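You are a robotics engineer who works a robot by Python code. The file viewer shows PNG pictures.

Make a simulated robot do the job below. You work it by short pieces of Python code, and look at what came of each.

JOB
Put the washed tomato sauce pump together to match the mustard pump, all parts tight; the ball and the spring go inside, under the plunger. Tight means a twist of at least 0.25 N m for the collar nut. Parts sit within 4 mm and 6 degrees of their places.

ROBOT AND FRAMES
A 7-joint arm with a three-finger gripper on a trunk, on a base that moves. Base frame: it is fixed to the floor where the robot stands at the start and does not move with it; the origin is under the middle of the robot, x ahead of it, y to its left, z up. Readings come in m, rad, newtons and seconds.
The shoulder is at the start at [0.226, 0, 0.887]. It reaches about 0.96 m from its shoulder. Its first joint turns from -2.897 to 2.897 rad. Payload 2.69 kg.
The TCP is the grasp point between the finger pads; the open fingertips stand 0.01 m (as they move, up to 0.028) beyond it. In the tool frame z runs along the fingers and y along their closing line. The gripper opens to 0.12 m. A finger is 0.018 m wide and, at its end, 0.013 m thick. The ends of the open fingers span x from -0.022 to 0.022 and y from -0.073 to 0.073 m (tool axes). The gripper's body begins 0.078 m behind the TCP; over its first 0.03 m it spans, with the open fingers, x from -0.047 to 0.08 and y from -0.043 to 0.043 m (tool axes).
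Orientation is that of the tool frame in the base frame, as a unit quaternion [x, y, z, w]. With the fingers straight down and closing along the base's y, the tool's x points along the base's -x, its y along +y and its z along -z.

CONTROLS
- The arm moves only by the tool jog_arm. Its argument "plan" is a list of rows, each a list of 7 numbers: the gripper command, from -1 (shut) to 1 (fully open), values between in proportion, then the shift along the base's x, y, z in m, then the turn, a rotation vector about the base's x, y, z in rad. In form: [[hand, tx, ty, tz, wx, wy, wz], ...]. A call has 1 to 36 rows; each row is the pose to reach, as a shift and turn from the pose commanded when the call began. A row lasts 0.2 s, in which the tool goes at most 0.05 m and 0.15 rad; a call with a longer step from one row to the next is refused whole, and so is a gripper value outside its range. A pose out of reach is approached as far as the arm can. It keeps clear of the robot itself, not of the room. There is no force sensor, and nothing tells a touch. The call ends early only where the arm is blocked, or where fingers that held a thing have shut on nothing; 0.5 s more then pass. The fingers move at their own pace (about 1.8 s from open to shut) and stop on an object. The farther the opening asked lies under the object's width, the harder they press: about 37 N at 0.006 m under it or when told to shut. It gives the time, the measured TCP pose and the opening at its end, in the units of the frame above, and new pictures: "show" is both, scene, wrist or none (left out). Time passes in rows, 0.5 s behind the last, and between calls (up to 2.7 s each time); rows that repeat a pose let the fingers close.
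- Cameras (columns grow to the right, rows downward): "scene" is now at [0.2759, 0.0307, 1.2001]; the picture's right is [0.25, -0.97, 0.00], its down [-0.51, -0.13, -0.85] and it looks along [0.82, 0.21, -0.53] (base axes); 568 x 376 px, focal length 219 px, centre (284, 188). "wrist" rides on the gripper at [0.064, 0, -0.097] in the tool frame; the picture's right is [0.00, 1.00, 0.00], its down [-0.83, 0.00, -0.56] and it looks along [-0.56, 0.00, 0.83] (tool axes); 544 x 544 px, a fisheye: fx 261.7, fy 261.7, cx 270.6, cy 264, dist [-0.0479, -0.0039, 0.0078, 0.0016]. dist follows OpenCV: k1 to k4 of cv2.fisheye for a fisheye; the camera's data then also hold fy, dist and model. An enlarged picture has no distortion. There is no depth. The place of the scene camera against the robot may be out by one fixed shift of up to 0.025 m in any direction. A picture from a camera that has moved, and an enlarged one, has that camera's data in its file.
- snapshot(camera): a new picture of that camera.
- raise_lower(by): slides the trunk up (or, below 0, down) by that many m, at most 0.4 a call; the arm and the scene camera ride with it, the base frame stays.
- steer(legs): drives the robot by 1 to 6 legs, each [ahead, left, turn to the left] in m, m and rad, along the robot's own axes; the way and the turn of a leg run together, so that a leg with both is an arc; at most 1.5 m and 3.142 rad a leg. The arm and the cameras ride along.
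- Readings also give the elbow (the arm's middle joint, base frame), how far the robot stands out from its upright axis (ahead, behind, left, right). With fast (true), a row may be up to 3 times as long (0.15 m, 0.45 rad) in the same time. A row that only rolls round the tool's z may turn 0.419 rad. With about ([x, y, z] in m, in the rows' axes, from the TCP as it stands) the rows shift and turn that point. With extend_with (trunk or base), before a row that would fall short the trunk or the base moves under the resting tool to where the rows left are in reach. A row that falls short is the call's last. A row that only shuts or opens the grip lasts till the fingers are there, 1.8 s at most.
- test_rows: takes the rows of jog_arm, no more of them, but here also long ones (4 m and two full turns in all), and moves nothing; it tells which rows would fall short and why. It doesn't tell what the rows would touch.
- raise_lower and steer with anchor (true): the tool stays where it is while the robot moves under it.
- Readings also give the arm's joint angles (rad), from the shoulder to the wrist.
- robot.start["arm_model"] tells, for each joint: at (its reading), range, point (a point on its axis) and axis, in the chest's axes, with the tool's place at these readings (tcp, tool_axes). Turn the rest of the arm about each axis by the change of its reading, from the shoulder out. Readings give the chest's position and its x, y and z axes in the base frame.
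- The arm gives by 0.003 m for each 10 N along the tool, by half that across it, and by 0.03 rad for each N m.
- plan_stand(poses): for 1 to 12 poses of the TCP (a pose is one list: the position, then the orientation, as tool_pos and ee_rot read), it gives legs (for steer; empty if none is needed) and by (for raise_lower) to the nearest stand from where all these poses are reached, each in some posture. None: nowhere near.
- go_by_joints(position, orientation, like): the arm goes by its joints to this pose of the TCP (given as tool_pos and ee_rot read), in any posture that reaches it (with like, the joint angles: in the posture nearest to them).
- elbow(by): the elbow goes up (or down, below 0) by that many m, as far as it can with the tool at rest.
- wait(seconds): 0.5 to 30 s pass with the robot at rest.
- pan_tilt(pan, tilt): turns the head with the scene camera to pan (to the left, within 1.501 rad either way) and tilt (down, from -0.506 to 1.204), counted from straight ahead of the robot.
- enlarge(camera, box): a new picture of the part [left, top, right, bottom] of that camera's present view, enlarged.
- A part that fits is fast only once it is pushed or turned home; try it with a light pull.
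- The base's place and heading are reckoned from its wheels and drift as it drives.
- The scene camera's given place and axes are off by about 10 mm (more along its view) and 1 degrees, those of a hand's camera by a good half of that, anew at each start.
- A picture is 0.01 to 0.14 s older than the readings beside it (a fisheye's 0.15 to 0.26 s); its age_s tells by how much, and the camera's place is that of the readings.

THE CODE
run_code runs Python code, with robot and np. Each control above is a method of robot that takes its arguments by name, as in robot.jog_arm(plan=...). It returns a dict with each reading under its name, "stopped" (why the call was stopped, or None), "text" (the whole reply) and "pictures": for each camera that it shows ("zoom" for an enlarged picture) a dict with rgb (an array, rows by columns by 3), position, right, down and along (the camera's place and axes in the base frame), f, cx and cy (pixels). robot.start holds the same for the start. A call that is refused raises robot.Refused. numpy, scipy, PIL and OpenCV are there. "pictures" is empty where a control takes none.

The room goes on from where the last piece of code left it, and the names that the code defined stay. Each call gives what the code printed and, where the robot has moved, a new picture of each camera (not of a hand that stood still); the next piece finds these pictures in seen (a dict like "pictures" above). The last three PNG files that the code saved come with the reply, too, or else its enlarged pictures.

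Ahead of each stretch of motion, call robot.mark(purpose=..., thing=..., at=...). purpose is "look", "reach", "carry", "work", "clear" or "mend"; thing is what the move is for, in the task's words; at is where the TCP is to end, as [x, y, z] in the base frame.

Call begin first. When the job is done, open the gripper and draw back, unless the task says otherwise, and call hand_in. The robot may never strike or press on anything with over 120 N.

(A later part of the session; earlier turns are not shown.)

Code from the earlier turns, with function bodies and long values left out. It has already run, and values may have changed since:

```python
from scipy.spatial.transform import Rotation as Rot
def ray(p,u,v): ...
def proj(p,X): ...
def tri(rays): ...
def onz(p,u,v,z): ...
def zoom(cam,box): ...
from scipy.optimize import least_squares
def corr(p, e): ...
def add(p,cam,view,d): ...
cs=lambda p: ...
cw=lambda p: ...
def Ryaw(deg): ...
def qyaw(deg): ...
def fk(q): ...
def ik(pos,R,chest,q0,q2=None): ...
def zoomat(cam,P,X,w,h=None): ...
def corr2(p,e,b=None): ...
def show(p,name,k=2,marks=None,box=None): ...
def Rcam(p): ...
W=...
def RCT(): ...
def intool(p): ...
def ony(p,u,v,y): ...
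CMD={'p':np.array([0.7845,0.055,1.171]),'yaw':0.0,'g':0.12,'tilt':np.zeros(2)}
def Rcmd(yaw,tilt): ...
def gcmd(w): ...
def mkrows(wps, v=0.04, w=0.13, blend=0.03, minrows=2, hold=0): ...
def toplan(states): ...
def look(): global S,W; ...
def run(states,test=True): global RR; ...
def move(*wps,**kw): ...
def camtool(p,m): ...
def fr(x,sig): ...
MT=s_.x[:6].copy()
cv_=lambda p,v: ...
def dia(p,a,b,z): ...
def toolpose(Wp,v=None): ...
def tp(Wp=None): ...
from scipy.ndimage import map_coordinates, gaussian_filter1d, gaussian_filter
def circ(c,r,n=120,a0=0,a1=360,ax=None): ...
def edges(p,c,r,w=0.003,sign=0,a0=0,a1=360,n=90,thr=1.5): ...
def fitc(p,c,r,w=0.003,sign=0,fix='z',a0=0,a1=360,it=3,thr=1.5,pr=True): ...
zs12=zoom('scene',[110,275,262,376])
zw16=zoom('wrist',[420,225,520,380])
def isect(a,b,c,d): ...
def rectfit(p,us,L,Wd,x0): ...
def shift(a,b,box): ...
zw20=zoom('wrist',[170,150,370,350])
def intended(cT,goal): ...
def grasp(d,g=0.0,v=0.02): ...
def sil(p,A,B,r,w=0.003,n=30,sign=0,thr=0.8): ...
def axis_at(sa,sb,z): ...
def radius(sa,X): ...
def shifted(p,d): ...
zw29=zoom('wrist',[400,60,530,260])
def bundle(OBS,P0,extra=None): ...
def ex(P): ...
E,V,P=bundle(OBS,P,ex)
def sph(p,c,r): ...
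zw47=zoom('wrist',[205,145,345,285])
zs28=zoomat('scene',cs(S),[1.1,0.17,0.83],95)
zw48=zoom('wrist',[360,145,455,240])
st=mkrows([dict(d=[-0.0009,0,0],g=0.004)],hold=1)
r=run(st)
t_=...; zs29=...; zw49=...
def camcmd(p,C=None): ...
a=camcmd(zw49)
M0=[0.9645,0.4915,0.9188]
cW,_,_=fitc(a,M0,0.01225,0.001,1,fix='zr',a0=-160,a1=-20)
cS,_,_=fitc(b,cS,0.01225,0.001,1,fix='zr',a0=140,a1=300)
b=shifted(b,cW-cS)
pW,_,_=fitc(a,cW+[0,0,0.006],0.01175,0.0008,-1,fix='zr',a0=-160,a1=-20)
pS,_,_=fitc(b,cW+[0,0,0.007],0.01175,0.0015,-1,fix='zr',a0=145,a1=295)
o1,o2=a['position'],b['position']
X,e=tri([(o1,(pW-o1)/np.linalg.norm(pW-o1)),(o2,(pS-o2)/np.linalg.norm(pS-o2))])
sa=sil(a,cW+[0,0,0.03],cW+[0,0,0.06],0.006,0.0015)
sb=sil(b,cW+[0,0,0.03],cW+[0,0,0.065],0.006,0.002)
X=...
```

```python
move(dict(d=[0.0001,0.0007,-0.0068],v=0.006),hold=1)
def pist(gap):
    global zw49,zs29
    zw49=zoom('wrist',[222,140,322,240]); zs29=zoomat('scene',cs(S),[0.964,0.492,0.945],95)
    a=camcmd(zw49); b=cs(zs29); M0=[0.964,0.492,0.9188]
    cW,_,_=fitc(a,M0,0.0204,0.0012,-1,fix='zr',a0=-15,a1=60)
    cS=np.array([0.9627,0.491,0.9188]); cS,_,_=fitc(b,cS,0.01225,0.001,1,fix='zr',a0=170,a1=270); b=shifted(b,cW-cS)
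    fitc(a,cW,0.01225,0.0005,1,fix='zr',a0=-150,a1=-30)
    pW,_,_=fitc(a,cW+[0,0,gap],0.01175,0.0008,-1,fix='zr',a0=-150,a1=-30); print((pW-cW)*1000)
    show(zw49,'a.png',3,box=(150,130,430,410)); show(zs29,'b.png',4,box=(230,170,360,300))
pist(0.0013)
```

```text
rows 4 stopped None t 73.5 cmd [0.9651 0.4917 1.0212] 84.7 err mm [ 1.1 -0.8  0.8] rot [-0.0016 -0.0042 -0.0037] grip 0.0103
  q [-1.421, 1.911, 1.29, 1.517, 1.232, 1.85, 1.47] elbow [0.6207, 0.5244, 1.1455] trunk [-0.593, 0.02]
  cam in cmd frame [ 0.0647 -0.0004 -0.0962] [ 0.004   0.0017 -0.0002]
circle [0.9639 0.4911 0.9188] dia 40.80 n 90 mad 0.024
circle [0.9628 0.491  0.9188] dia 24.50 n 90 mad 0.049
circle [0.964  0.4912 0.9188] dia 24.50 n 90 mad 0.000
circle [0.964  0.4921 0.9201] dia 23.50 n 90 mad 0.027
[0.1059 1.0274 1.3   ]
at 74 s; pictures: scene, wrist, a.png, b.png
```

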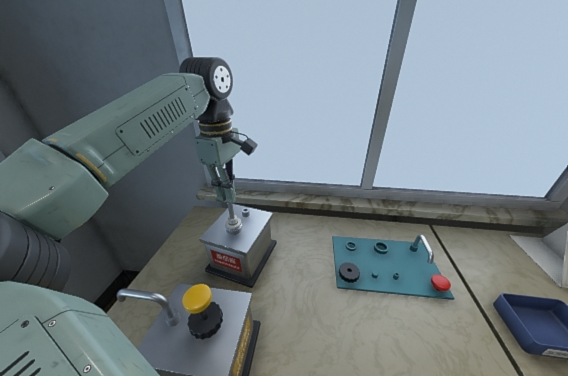

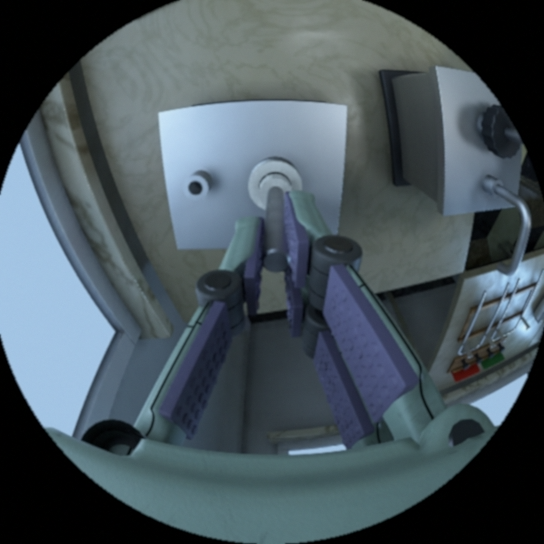

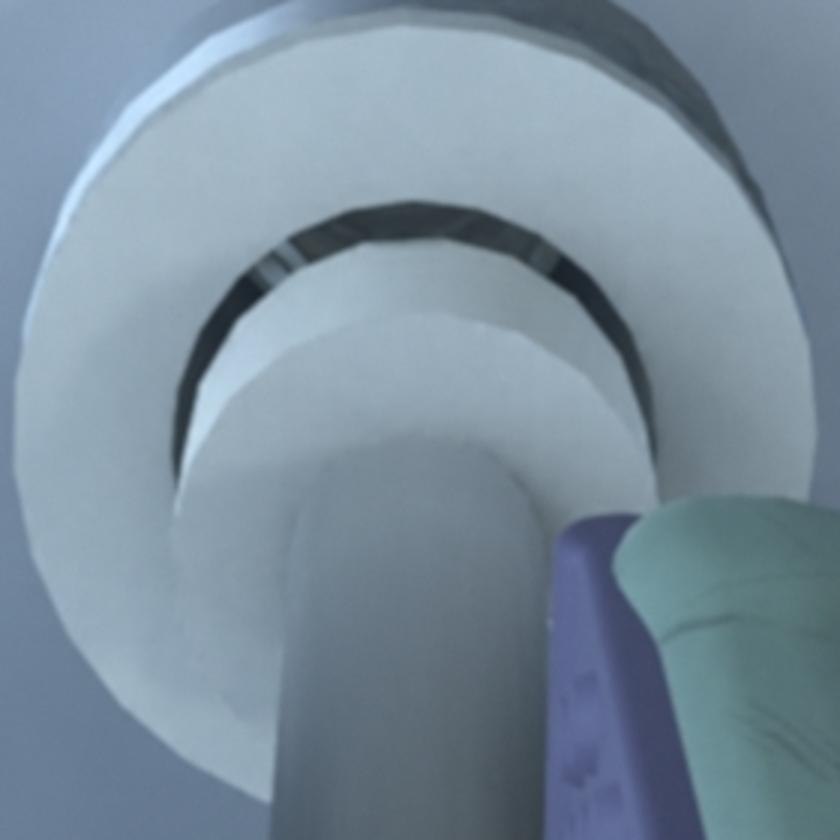

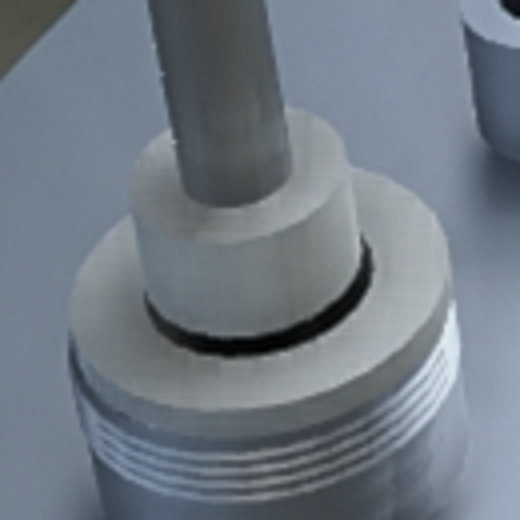

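```python
move(dict(d=[0,-0.0004,0],v=0.0004),dict(d=[0,0,-0.004],v=0.003),hold=1); pist(0.0)
```

```text
rows 5 stopped None t 74.8 cmd [0.9651 0.4913 1.0172] 84.7 err mm [-1.5 -2.4  0.9] rot [-0.0016 -0.0042 -0.0037] grip 0.0103
  q [-1.422, 1.906, 1.293, 1.529, 1.234, 1.845, 1.464] elbow [0.6228, 0.5256, 1.141] trunk [-0.593, 0.02]
  cam in cmd frame [ 0.0641 -0.0008 -0.0953] [ 0.0022  0.0014 -0.0014]
circle [0.9648 0.491  0.9188] dia 40.80 n 90 mad 0.023
circle [0.9625 0.4909 0.9188] dia 24.50 n 90 mad 0.038
circle [0.9648 0.491  0.9188] dia 24.50 n 79 mad 0.003
circle [0.9642 0.4913 0.9188] dia 23.50 n 90 mad 0.077
[-0.61    0.2528  0.    ]
at 75 s; pictures: scene, wrist, a.png, b.png
```

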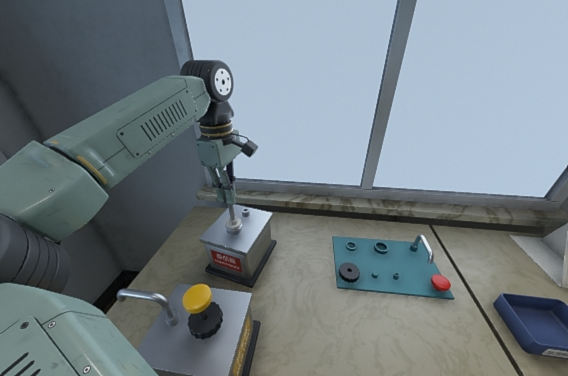

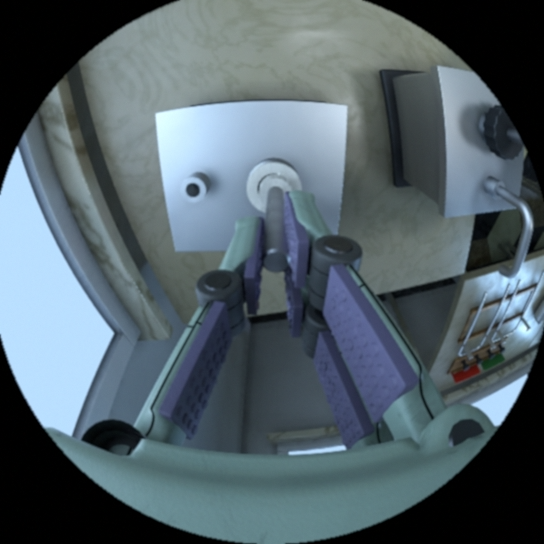

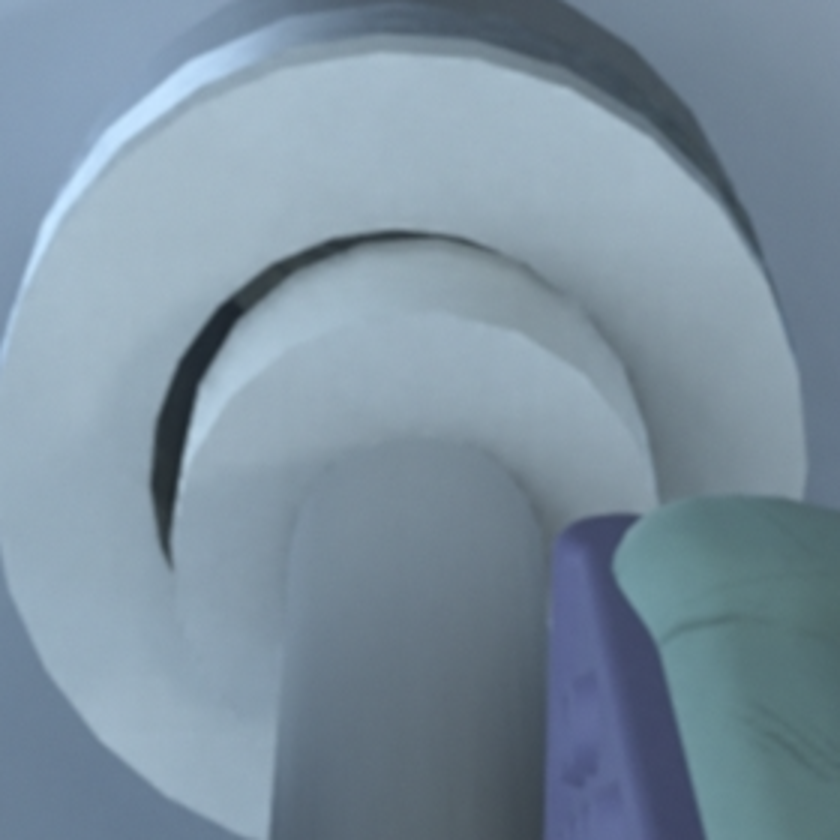

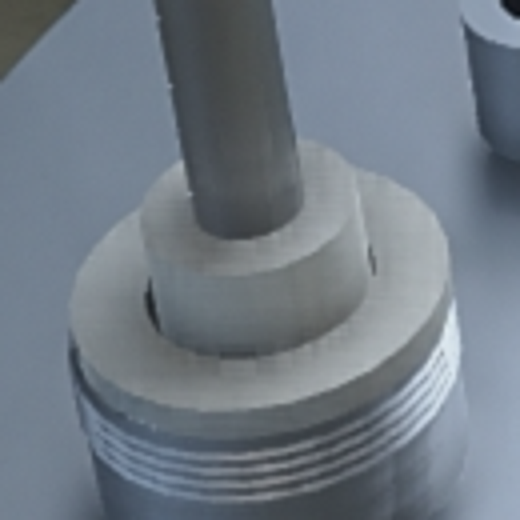

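```python
Mc=np.mean([P['M%d'%i] for i in (1,2,3,4)],0); ax=(P['M1']+P['M4']-P['M2']-P['M3']); ax/=np.linalg.norm(ax); Mb=Mc-0.02*ax; print(Mc,np.degrees(np.arctan2(ax[1],ax[0])),Mb)
def zon(p,u,v,xy):
    o,d=ray(p,u,v); t=((np.array(xy[:2])-o[:2])@d[:2])/(d[:2]@d[:2]); return o+d*t
print('nut top',tri([ray(cv_(zw16,'w7'),158,254.5),ray(cv_(zs12,'s7'),355,157),ray(cv_(zw29,'w12'),317,329)]))
print('knob',tri([ray(cv_(zw16,'w7'),302,392),ray(cv_(zs12,'s7'),324,83),ray(cv_(zw29,'w12'),441,305)]))
r=move(dict(d=[0.0002,0,-0.009],v=0.008))
if r['tool_pos'][2]-CMD['p'][2]<0.003:
    r=move(dict(p=[0.9653,0.4913,0.972],v=0.015),dict(p=[0.9653,0.4913,0.963],v=0.006)); tp()
zs30=zoomat('scene',cs(S),[0.964,0.492,0.945],95)
```

```text
[0.7287 0.4483 0.8903] 96.82231570407451 [0.7311 0.4285 0.8903]
nut top (array([0.7308, 0.4286, 0.9208]), [np.float64(0.0006290078742321427), np.float64(0.0007240748130329873), np.float64(0.0008732575429622341)])
knob (array([0.7307, 0.4275, 0.9797]), [np.float64(0.0006272026064723757), np.float64(0.000630357166382547), np.float64(0.0008354137200668846)])
rows 3 stopped None t 75.8 cmd [0.9653 0.4913 1.0082] 84.7 err mm [ 0.2 -1.7  0.6] rot [-0.0001 -0.0028 -0.0037] grip 0.0103
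  q [-1.426, 1.894, 1.3, 1.543, 1.243, 1.833, 1.459] elbow [0.6205, 0.5275, 1.1384] trunk [-0.593, 0.02]
  cam in cmd frame [ 0.0649  0.0004 -0.0965] [ 0.0026  0.0018 -0.0009]
rows 6 stopped None t 77.1 cmd [0.9653 0.4913 0.963 ] 84.7 err mm [-1.5  0.4  5.5] rot [ 0.0011 -0.0071 -0.0023] grip 0.0103
  q [-1.447, 1.84, 1.342, 1.611, 1.29, 1.775, 1.438] elbow [0.6165, 0.5393, 1.1219] trunk [-0.593, 0.02]
  cam in cmd frame [ 0.0646  0.0022 -0.1018] [ 0.0062  0.0006 -0.0023]
tool(cam) [0.9641 0.4915 0.9693] -cmd mm [-1.2  0.2  6.3] rot [ 0.0036 -0.0059  0.0005]
at 77 s; pictures: scene, wrist, 306_zoom.png
```

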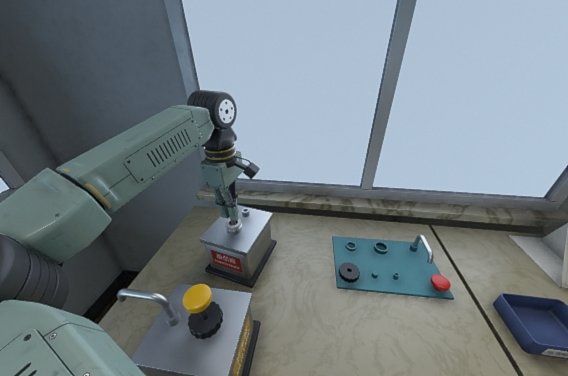

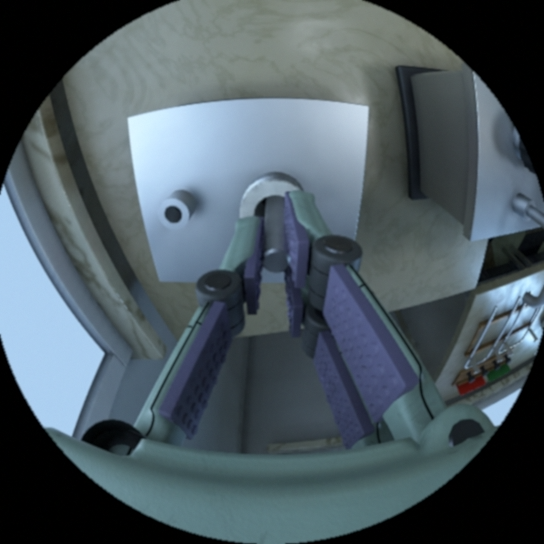

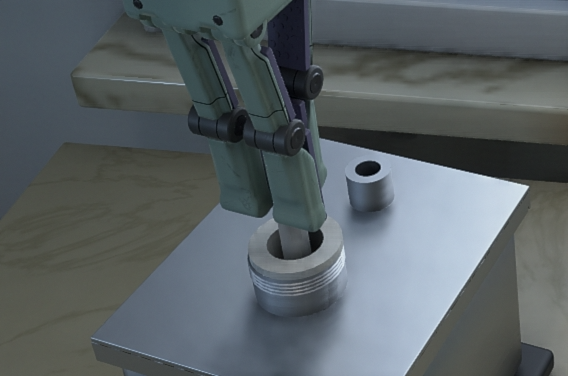

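```python
fitc(cw(zw48),P['nut'],0.007,0.002,1)
robot.mark(purpose='clear',thing='plunger',at=[0.965,0.491,1.01])
st=mkrows([dict(d=[-0.0002,0,0.004],v=0.01)],minrows=1); op=st[-1].copy(); op[6]=0.03
run(np.vstack([st,op,op]))
zw50=zoom('wrist',[215,165,335,285]); C50=dict(CMD)
robot.mark(purpose='reach',thing='collar nut',at=[0.9975,0.178,0.796])
move(dict(d=[0,0,0.05],v=0.025,g=0.04),dict(p=[0.975,0.38,1.0],yaw=130,g=0.07),dict(p=[0.995,0.2,0.89],yaw=190,g=0.072),dict(p=[0.9975,0.178,0.85],yaw=205),dict(p=[0.9975,0.178,0.797],v=0.02),hold=1,w=0.145); tp()
W16=W; zw51=zoom('wrist',[170,145,380,345]); t_=camtool(zw51,MT)
cT,_,_=fitc(t_,[0,0,0.013],0.007,0.004,1,fix='z')
zs31=zoomat('scene',cs(S),[0.998,0.178,0.80],95)
show(zw50,'a.png',1);show(zw51,'b.png',1.5);show(zs31,'c.png',1.5)
```

```text
circle [0.9961 0.1802 0.7839] dia 13.44 n 90 mad 0.025
rows 3 stopped None t 78.2 cmd [0.9651 0.4913 0.967 ] 84.7 err mm [-0.6 -0.7  1.3] rot [-0.0013  0.0015 -0.0023] grip 0.0305
  q [-1.443, 1.84, 1.346, 1.604, 1.286, 1.78, 1.442] elbow [0.6145, 0.5362, 1.1175] trunk [-0.593, 0.02]
  cam in cmd frame [ 0.0638  0.001  -0.0966] [-0.0006  0.0039 -0.0014]
rows 22 stopped None t 82.8 cmd [0.9975 0.178  0.797 ] 205.0 err mm [ 0.4 -2.  -0.4] rot [ 0.003   0.0048 -0.007 ] grip 0.0727
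  q [-0.922, 1.799, 1.686, 1.948, 1.395, 1.388, -1.429] elbow [0.7787, 0.4536, 1.0929] trunk [-0.593, 0.02]
  cam in cmd frame [ 0.0638  0.0014 -0.0955] [ 0.0039 -0.0009  0.0041]
tool(cam) [0.9967 0.1774 0.7971] -cmd mm [-0.8 -0.6  0.1] rot [ 0.0007  0.0065 -0.0059]
circle [-0.0014 -0.0008  0.013 ] dia 13.42 n 82 mad 0.021
at 83 s; pictures: scene, wrist, a.png, b.png, c.png
```

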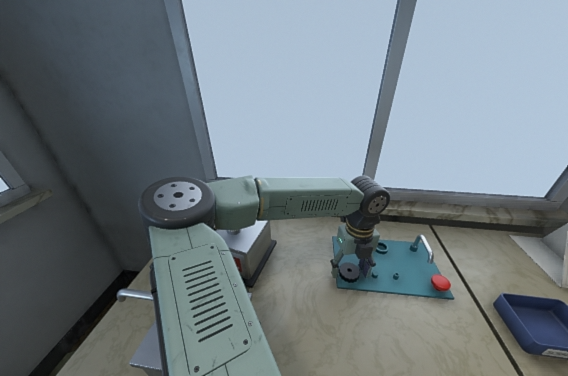

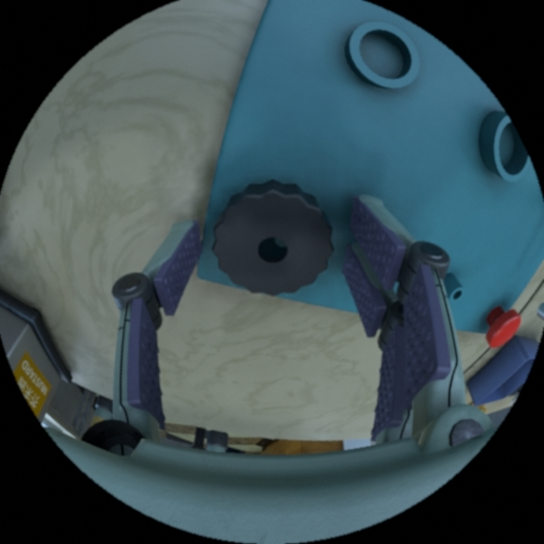

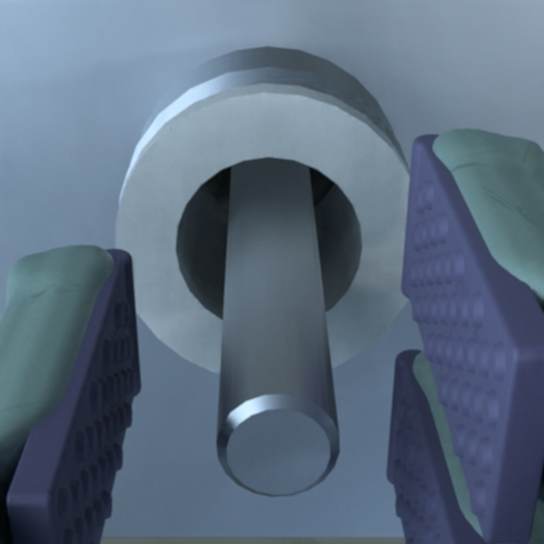

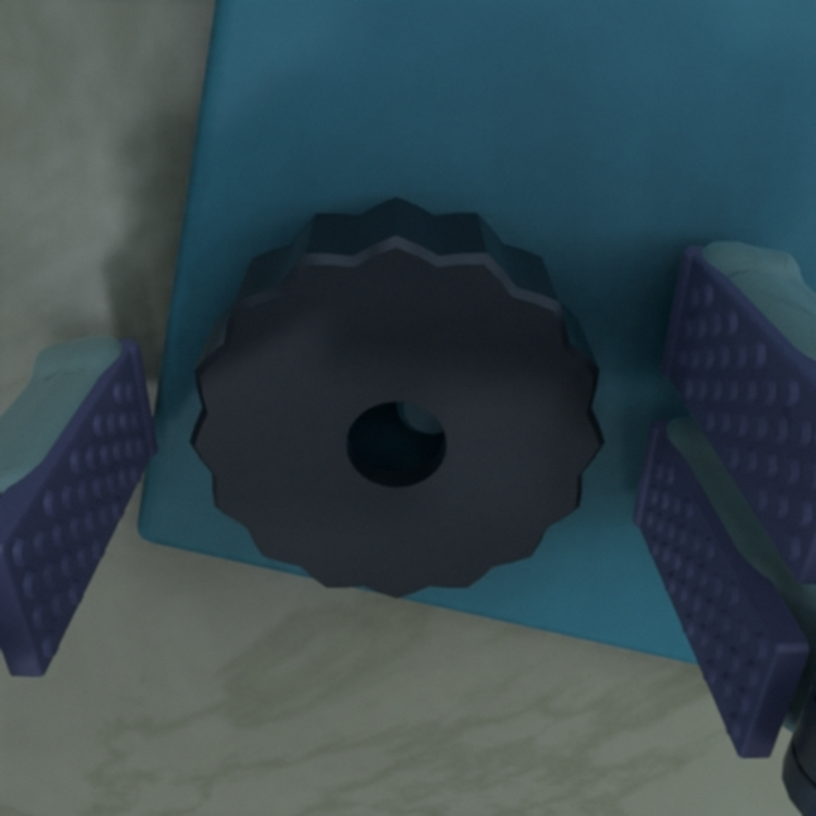

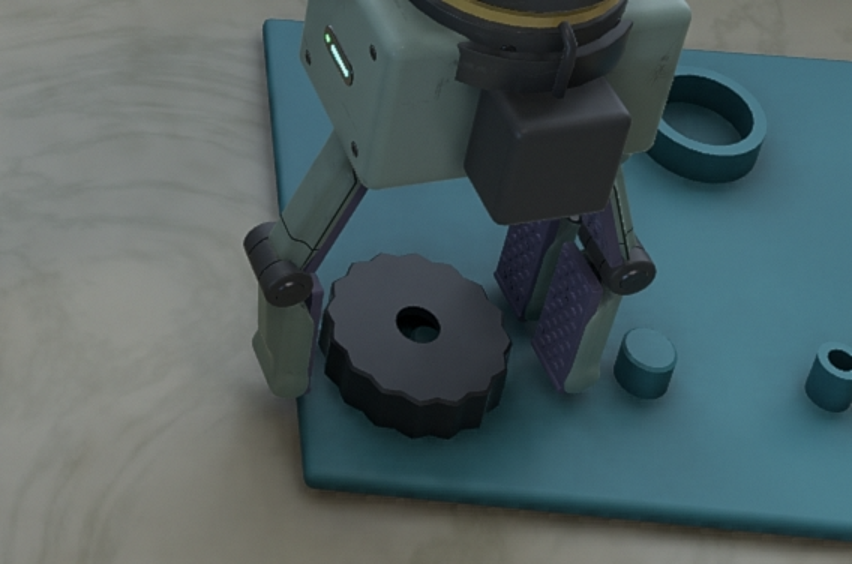

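```python
a=camcmd(zw50,C50); cB2,_,_=fitc(a,[0.9645,0.4915,0.9188],0.0204,0.0015,-1,fix='zr',a0=-30,a1=50); cR,rr,_=fitc(a,[0.9645,0.4915,0.9642],0.006,0.002,0,fix='zr',a0=-180,a1=0); print((cR-cB2)*1000)
d=intended(cT,[-0.0008,0.0003,0.0125]); print(d)
r=run(mkrows([dict(d=d,g=0.045)],hold=1))
zw52=zoom('wrist',[170,145,380,345]); cT,_,_=fitc(camtool(zw52,MT),[0,0,0.0125],0.0067,0.003,1,fix='z')
if 0.05<r['grip_width']<0.06:
    robot.mark(purpose='carry',thing='collar nut',at=[0.9645,0.4915,0.945])
    move(dict(d=[0,0,0.04],v=0.025),dict(p=[0.99,0.28,0.97],yaw=260),dict(p=[0.972,0.44,1.02],yaw=312),dict(p=[0.9645,0.4915,1.02],yaw=328),dict(p=[0.9645,0.4915,0.988],v=0.015),hold=2,w=0.145); tp()
    W17=W; zw53=zoom('wrist',[230,200,320,290]); zs32=zoomat('scene',cs(S),[0.964,0.492,0.945],95)
    show(zw53,'a.png',1.5);show(zs32,'b.png',2)
```

```text
circle [0.9648 0.4911 0.9188] dia 40.80 n 68 mad 0.049
circle [0.9643 0.4923 0.9642] dia 12.00 n 81 mad 0.050
[-0.4979  1.2612 45.4   ]
[-0.001   0.0007 -0.0005]
rows 3 stopped None t 84.6 cmd [0.9965 0.1787 0.7965] 205.0 err mm [ 1.4 -1.3  0.3] rot [ 0.003   0.0048 -0.007 ] grip 0.054
  q [-0.922, 1.799, 1.686, 1.953, 1.396, 1.388, -1.433] elbow [0.7776, 0.4582, 1.095] trunk [-0.593, 0.02]
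  cam in cmd frame [ 0.0637  0.0017 -0.0959] [ 0.0063 -0.0008  0.0025]
circle [-0.0016 -0.0001  0.0125] dia 13.47 n 81 mad 0.025
rows 23 stopped None t 89.3 cmd [0.9645 0.4915 0.988 ] 328.0 err mm [ 0.4 -1.2  1.3] rot [-0.0025 -0.0014 -0.0047] grip 0.054
  q [-1.456, 1.953, 1.405, 1.574, 1.18, 1.723, -2.763] elbow [0.6101, 0.5238, 1.1547] trunk [-0.593, 0.02]
  cam in cmd frame [ 0.0634  0.0003 -0.0975] [0.0023 0.0008 0.0024]
tool(cam) [0.9652 0.4903 0.99  ] -cmd mm [ 0.7 -1.2  2. ] rot [-0.0036 -0.0024 -0.0041]
at 89 s; pictures: scene, wrist, a.png, b.png
```

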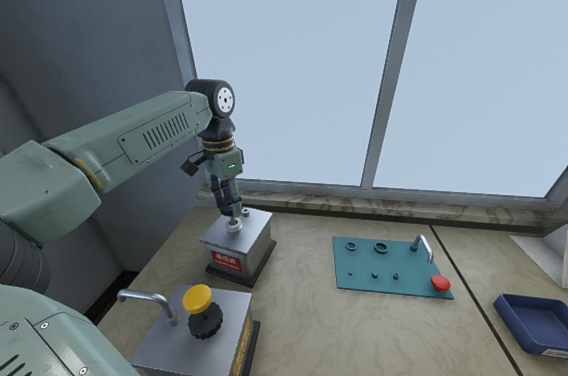

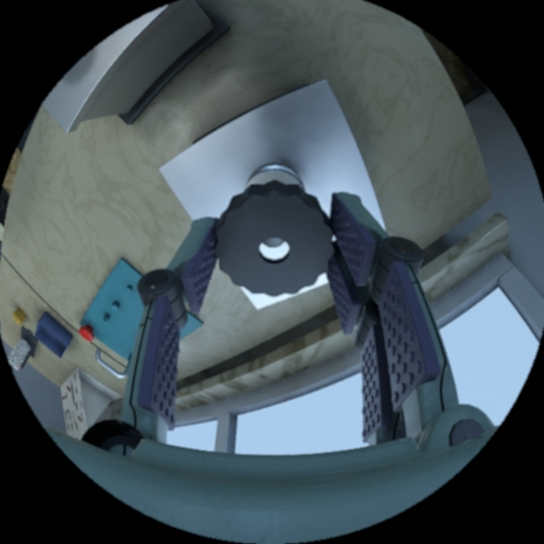

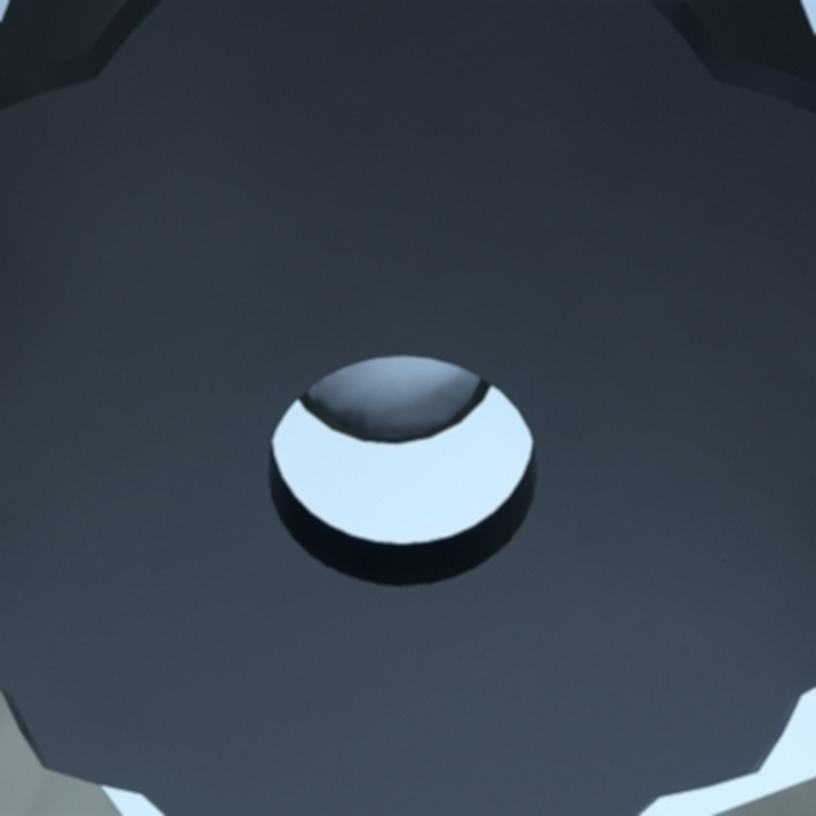

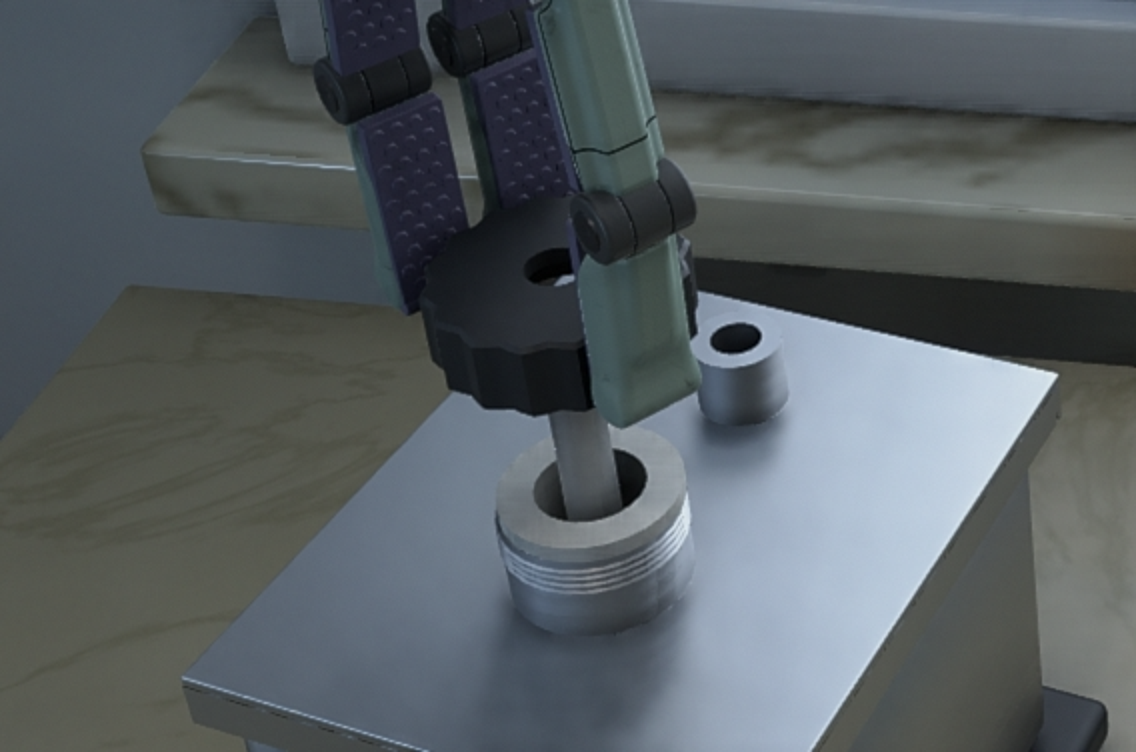

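```python
t_=camtool(zw53,MT)
cN,rN,_=fitc(t_,[-0.0016,-0.0001,0.0125],0.0067,0.0005,1,fix='z',a0=100,a1=260)
cN,rN,_=fitc(t_,[-0.0016,-0.0001,0.0125],0.00672,0.0005,-1,fix='zr',a0=-60,a1=60)
cU,_,_=fitc(t_,[-0.0016,-0.0001,0.0165],0.00672,0.001,-1,fix='zr',a0=120,a1=240)
for z in (0.024,0.025): cR,_,_=fitc(t_,[-0.0016,-0.0004,z],0.006,0.001,1,fix='zr',a0=130,a1=230)
zw54=zoom('wrist',[225,140,325,240]); t2=camtool(zw54,MT)
cF,_,_=fitc(t2,[-0.0016,0,0.0695],0.0204,0.002,-1,fix='zr',a0=-45,a1=45)
show(zw54,'a.png',1.5,[(proj(t2,circ(cF,0.0204)),'red')])
b=cs(zs32); cS,_,_=fitc(b,[0.9627,0.491,0.9188],0.01225,0.001,1,fix='zr',a0=140,a1=190)
sb=sil(b,cS+[0,0,0.005],cS+[0,0,0.017],0.006,0.002); print(sb['n'])
hS,_,_=fitc(b,cS+[0,0.001,0.057],0.0067,0.002,1,fix='zr',a0=30,a1=190)
print('scene lateral: hole from rod plane',sb['N']@(hS-sb['o']),sb['N'],'bore from rod plane',sb['N']@(cS-sb['o']))
```

```text
circle [-0.0015 -0.0001  0.0125] dia 13.66 n 90 mad 0.012
circle [-0.0015 -0.0001  0.0125] dia 13.44 n 83 mad 0.014
circle [-0.0016 -0.0001  0.0165] dia 13.44 n 90 mad 0.026
circle [-0.0005 -0.0007  0.024 ] dia 12.00 n 90 mad 0.013
circle [-0.0011 -0.0007  0.025 ] dia 12.00 n 90 mad 0.014
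circle [ 0.0016 -0.0002  0.0695] dia 40.80 n 90 mad 0.092
circle [0.9627 0.4909 0.9188] dia 24.50 n 90 mad 0.046
[27, 22]
circle [0.9658 0.4915 0.9758] dia 13.40 n 90 mad 0.039
scene lateral: hole from rod plane -0.0012693576532637316 [-0.5439  0.8391  0.0014] bore from rod plane -0.00012514047762625605
at 89 s; pictures: a.png
```

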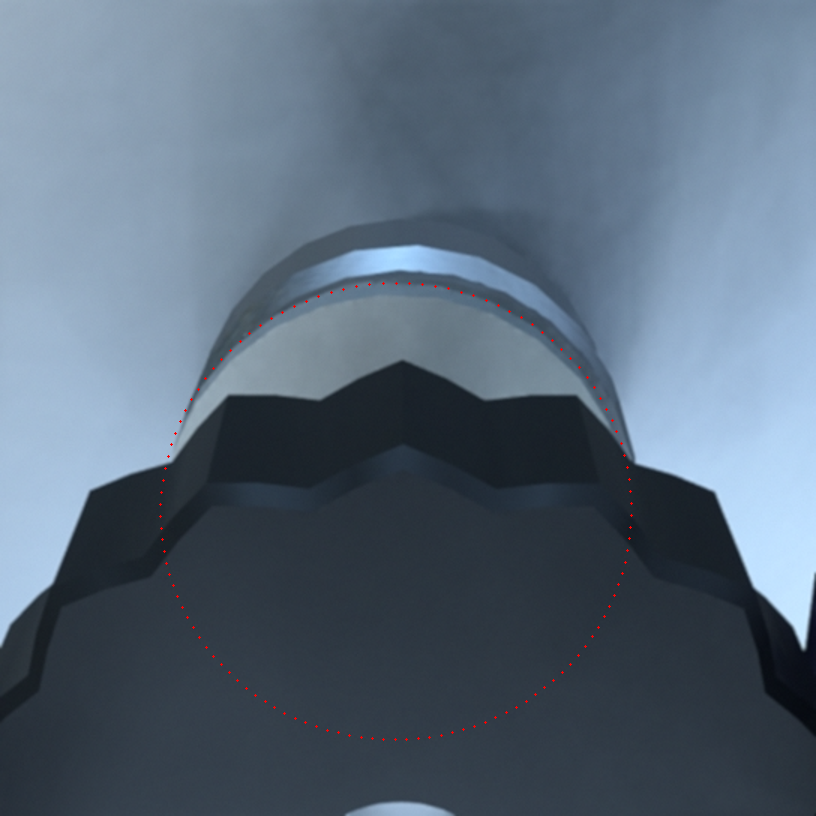

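```python
r=move(dict(d=[-0.0012,0.0003,-0.003],v=0.004),dict(d=[0,0,-0.009],v=0.006))
if r['tool_pos'][2]-CMD['p'][2]<0.003:
    r=move(dict(p=[CMD['p'][0],CMD['p'][1]+0.0002,0.954],v=0.012),hold=1)
zw55=zoom('wrist',[170,145,380,345]); zs33=zoomat('scene',cs(S),[0.964,0.492,0.93],95); W18=W
zw56=zoom('wrist',[225,140,325,240]); t2=camtool(zw56,MT)
show(zw55,'a.png',1); show(zs33,'b.png',2); show(zw56,'c.png',1.5,[(proj(t2,circ([-0.0015,-0.0001,CMD['p'][2]-0.8925],0.0205)),'red')])
```

```text
rows 4 stopped None t 90.5 cmd [0.9633 0.4918 0.976 ] 328.0 err mm [ 0.5 -0.5  1.9] rot [-0.0044 -0.0008 -0.0072] grip 0.054
  q [-1.464, 1.939, 1.417, 1.597, 1.192, 1.705, -2.768] elbow [0.61, 0.5236, 1.1505] trunk [-0.593, 0.02]
  cam in cmd frame [ 0.0631 -0.0006 -0.0969] [ 0.0037 -0.0002  0.0023]
rows 5 stopped None t 91.7 cmd [0.9633 0.492  0.954 ] 328.0 err mm [ 1.1 -0.6 -0.3] rot [-0.0044 -0.0008 -0.0072] grip 0.054
  q [-1.468, 1.913, 1.447, 1.627, 1.216, 1.669, -2.779] elbow [0.6083, 0.532, 1.1456] trunk [-0.593, 0.02]
  cam in cmd frame [ 0.0643  0.0011 -0.0942] [0.003  0.0009 0.0013]
at 92 s; pictures: scene, wrist, a.png, b.png, c.png
```

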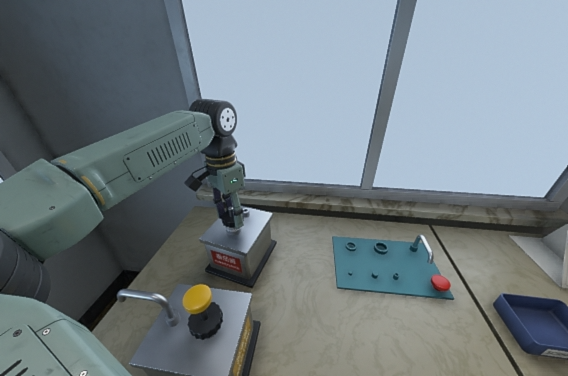

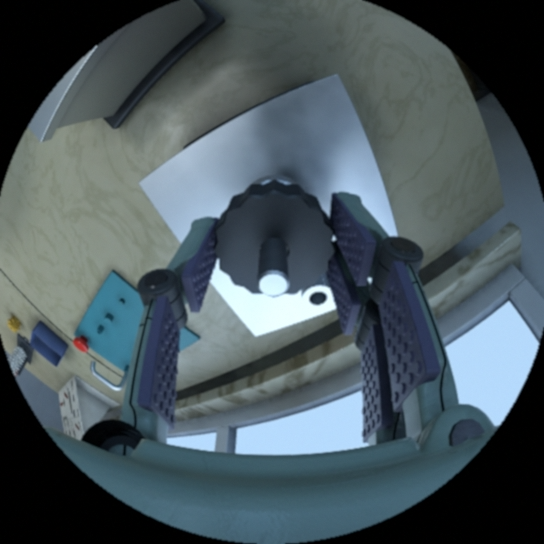

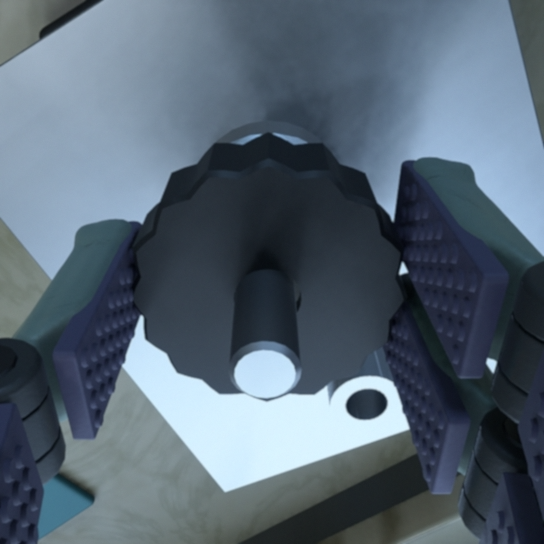

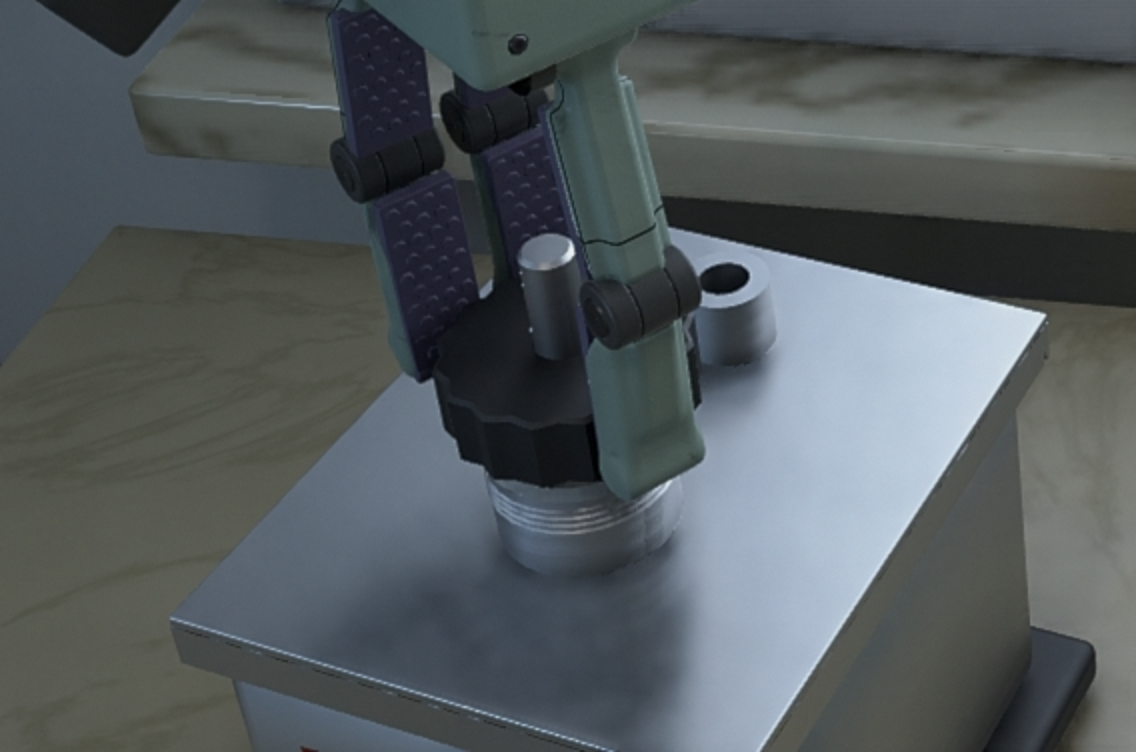

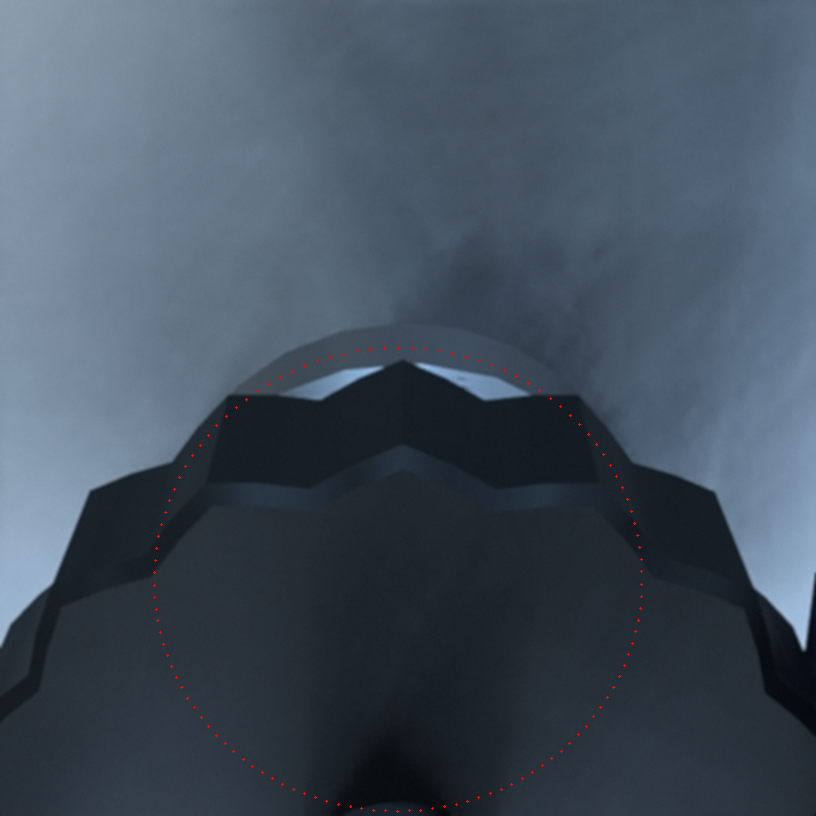

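```python
t0=camtool(zw20,MT); c0,_,_=fitc(t0,[-0.0005,0.0008,0.0085],0.016,0.003,1,fix='r'); fitc(t0,c0+[0,0,0.0225],0.0205,0.0012,1,fix='zr',a0=-30,a1=30)
fitc(t2,[0.0005,0,0.0615],0.0205,0.0012,1,fix='zr',a0=-35,a1=35,thr=0.3)
t3=camtool(zw55,MT); sbT,_,_=fitc(t3,onz(t3,366,404,0.954-0.911),0.0063,0.002,1,fix='z',a0=90,a1=270)
print(sbT-Ryaw(328).T@np.array([0.065*np.cos(np.radians(-5.5)),0.065*np.sin(np.radians(-5.5)),0]))
b=cs(zs33); cb=np.array([0.9627,0.4912,0.9188])
bb,_,_=fitc(b,cb-[0,0,0.026],0.0205,0.002,0,fix='zr',a0=150,a1=290,thr=0.3)
show(zs33,'b.png',4,[(proj(b,circ(cb+[0,0,0.0227],0.028,64)),'red'),(proj(b,circ(cb+[0,0,0.003],0.028,64)),'yellow'),(proj(b,circ(cb-[0,0,0.026],0.0205,40)),'lime')],box=(180,100,400,310))
```

```text
circle [-0.0007  0.0008  0.0085] dia 32.00 n 90 mad 0.030
circle [-0.0009  0.0008  0.031 ] dia 41.00 n 80 mad 0.031
circle [0.0006 0.0011 0.0615] dia 41.00 n 64 mad 0.116
circle [-0.0568  0.0297  0.043 ] dia 12.22 n 90 mad 0.026
[0.0014 0.0007 0.043 ]
circle [0.9627 0.4913 0.8928] dia 41.00 n 89 mad 0.111
at 92 s; pictures: b.png
```

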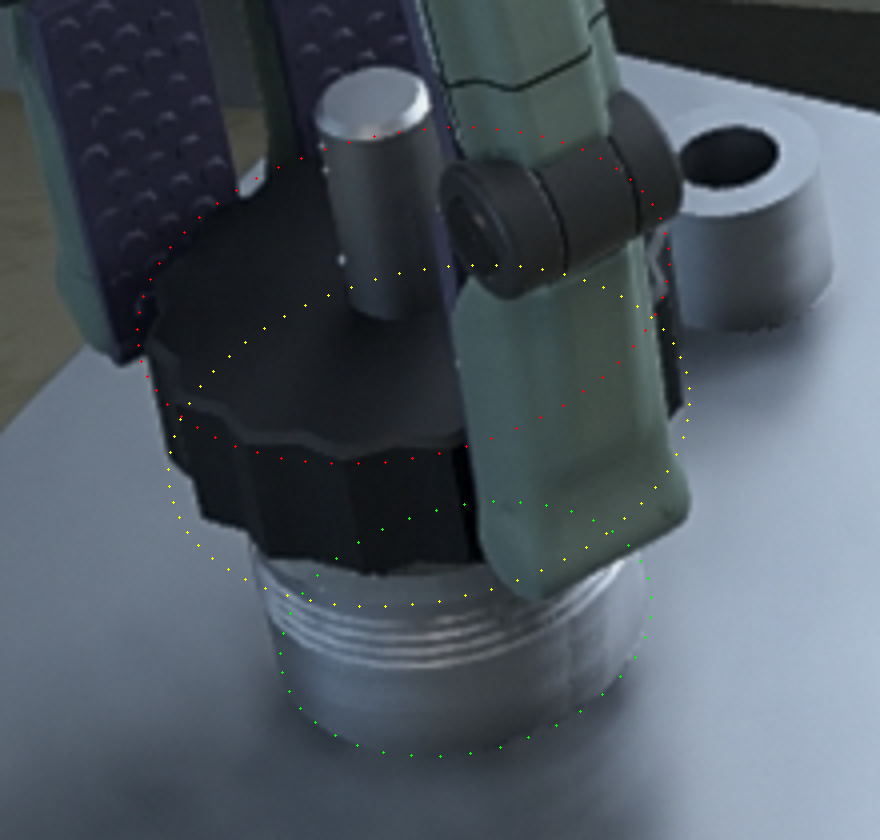

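```python
r=move(dict(d=[-0.0004,0.0006,-0.002],v=0.003),dict(d=[0,0,-0.011],v=0.005),hold=1)
def nutpics():
    global zn,zsn
    zn=zoom('wrist',[170,145,380,345]); zsn=zoom('scene',[186,190,281,253]); b=cs(zsn)
    show(zsn,'b.png',4,[(proj(b,circ(cb+[0,0,0.004],0.0275,64)),'red'),(proj(b,circ(cb-[0,0,0.026],0.0205,40)),'lime')],box=(180,100,400,320)); show(zn,'a.png',1)
nutpics()
```

```text
rows 6 stopped None t 93.0 cmd [0.9629 0.4926 0.941 ] 328.0 err mm [-0.  -0.4  1.6] rot [-0.0038  0.0011 -0.0072] grip 0.054
  q [-1.473, 1.899, 1.461, 1.644, 1.23, 1.651, -2.784] elbow [0.6035, 0.5319, 1.1383] trunk [-0.593, 0.02]
  cam in cmd frame [ 0.0624 -0.0005 -0.0968] [0.0045 0.0023 0.0021]
at 93 s; pictures: scene, wrist, b.png, a.png
```

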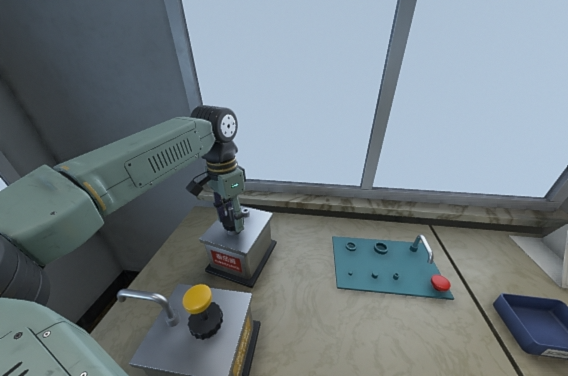

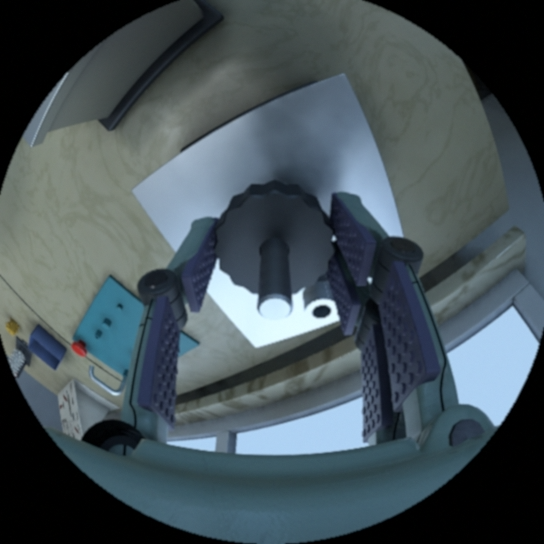

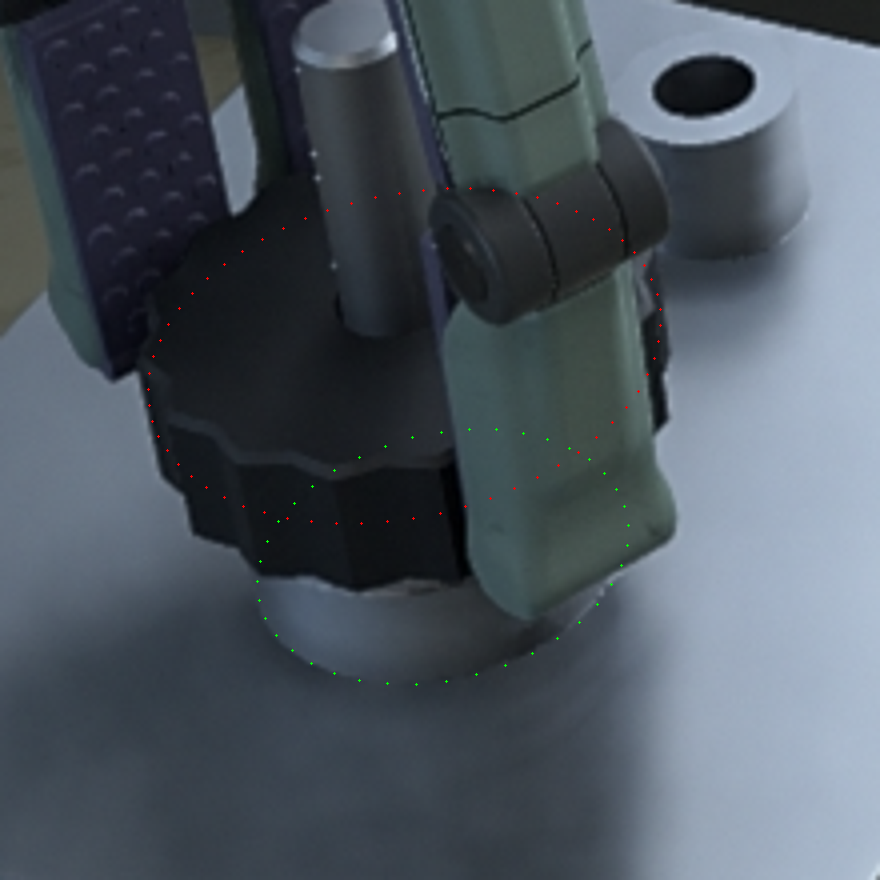

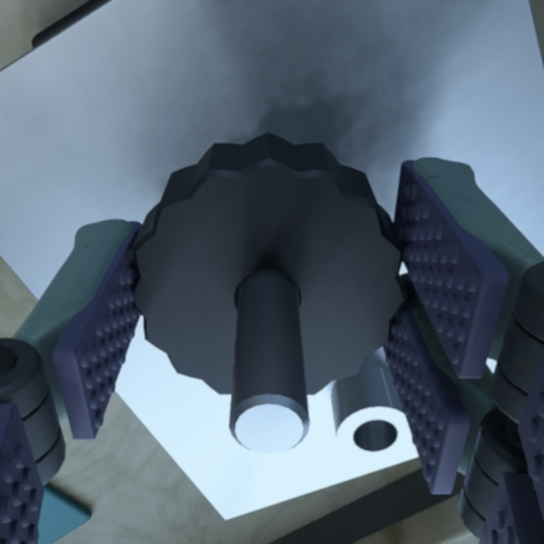

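```python
LL,LW=0.158,0.138
def rectpose(Wp,x0,L=LL,Wd=LW,pr=True):
    # pose of the tool in the rectangle's frame: x,y,z,rotvec(on top of Ryaw(x0 yaw))
    g=gaussian_filter(Wp['rgb'].astype(float),(0.6,0.6,0)); R0_=Ryaw(x0[3]); x=np.r_[x0[:3],0,0,0]
    Cn=np.array([[-L/2,Wd/2,0],[-L/2,-Wd/2,0],[L/2,-Wd/2,0],[L/2,Wd/2,0]])+[0.02,0,0]
    def cam(x):
        q=camtool(Wp,MT); R=Rot.from_rotvec(x[3:]).as_matrix()@R0_; q['position']=x[:3]+R@q['position']
        for k in('right','down','along'): q[k]=R@q[k]
        return q
    X=np.vstack([np.linspace(Cn[i-1],Cn[i],50)[1:-1] for i in range(4)]); T=np.vstack([[(Cn[i]-Cn[i-1])*0.01]*48 for i in range(4)])
    for w in (8,4,2,1.5):
        q=cam(x); U=proj(q,X); t=proj(q,X+T)-U; n=np.c_[t[:,1],-t[:,0]]; n/=np.linalg.norm(n,axis=1)[:,None]; s=np.linspace(-w,w,int(w*20)+1); keep=[];Uo=[]
        for i in range(len(X)):
            Q=U[i]+np.outer(s,n[i]); v=np.stack([map_coordinates(g[...,k],[Q[:,1]-0.5,Q[:,0]-0.5],order=1) for k in range(3)],1)
            sc=np.linalg.norm(gaussian_filter1d(v,4,axis=0,order=1),axis=1)*10; j=np.argmax(sc)
            if sc[j]>8 and 2<j<len(s)-3: keep.append(i);Uo.append(Q[j])
        Uo=np.array(Uo)
        sol=least_squares(lambda x:np.r_[((proj(cam(x),X[keep])-Uo)*n[keep]).sum(1),x[3:5]*3],x,loss='cauchy',f_scale=w/10,x_scale=0.001); x=sol.x
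    if pr: print('tool rel. boss axis/lid top mm',(x[:3]*1000).round(2),'tilt',x[3:5],'yaw rel. lid %.2f'%(x0[3]+np.degrees(x[5])),'inl',(np.abs(sol.fun)<0.3).sum())
    return x
def lidrel(Wp=None,C=None):
    C=C or CMD; return rectpose(W if Wp is None else Wp,np.r_[C['p']-[0.9642,0.4918,0.8925],C['yaw']+5.3])
lidrel(W18,dict(p=np.array([0.9633,0.492,0.954]),yaw=328)); lidrel()
r=move(dict(d=[0,0,-0.004],v=0.004),hold=1); lidrel(); nutpics()
```

```text
tool rel. boss axis/lid top mm [ 0.6   0.24 62.17] tilt [-0.009   0.0042] yaw rel. lid 332.94 inl 127
tool rel. boss axis/lid top mm [-0.6  -0.14 50.07] tilt [-0.0082  0.0055] yaw rel. lid 332.93 inl 124
rows 4 stopped None t 93.9 cmd [0.9629 0.4926 0.937 ] 328.0 err mm [ 0.3 -0.7  2.8] rot [-0.0038  0.0011 -0.0072] grip 0.054
  q [-1.471, 1.897, 1.464, 1.644, 1.234, 1.649, -2.784] elbow [0.6076, 0.5349, 1.1371] trunk [-0.593, 0.02]
  cam in cmd frame [ 0.0629  0.0014 -0.0986] [0.0035 0.0023 0.0017]
tool rel. boss axis/lid top mm [-0.22  0.87 47.66] tilt [-0.0076  0.0043] yaw rel. lid 333.11 inl 115
at 94 s; pictures: scene, wrist, b.png, a.png
```

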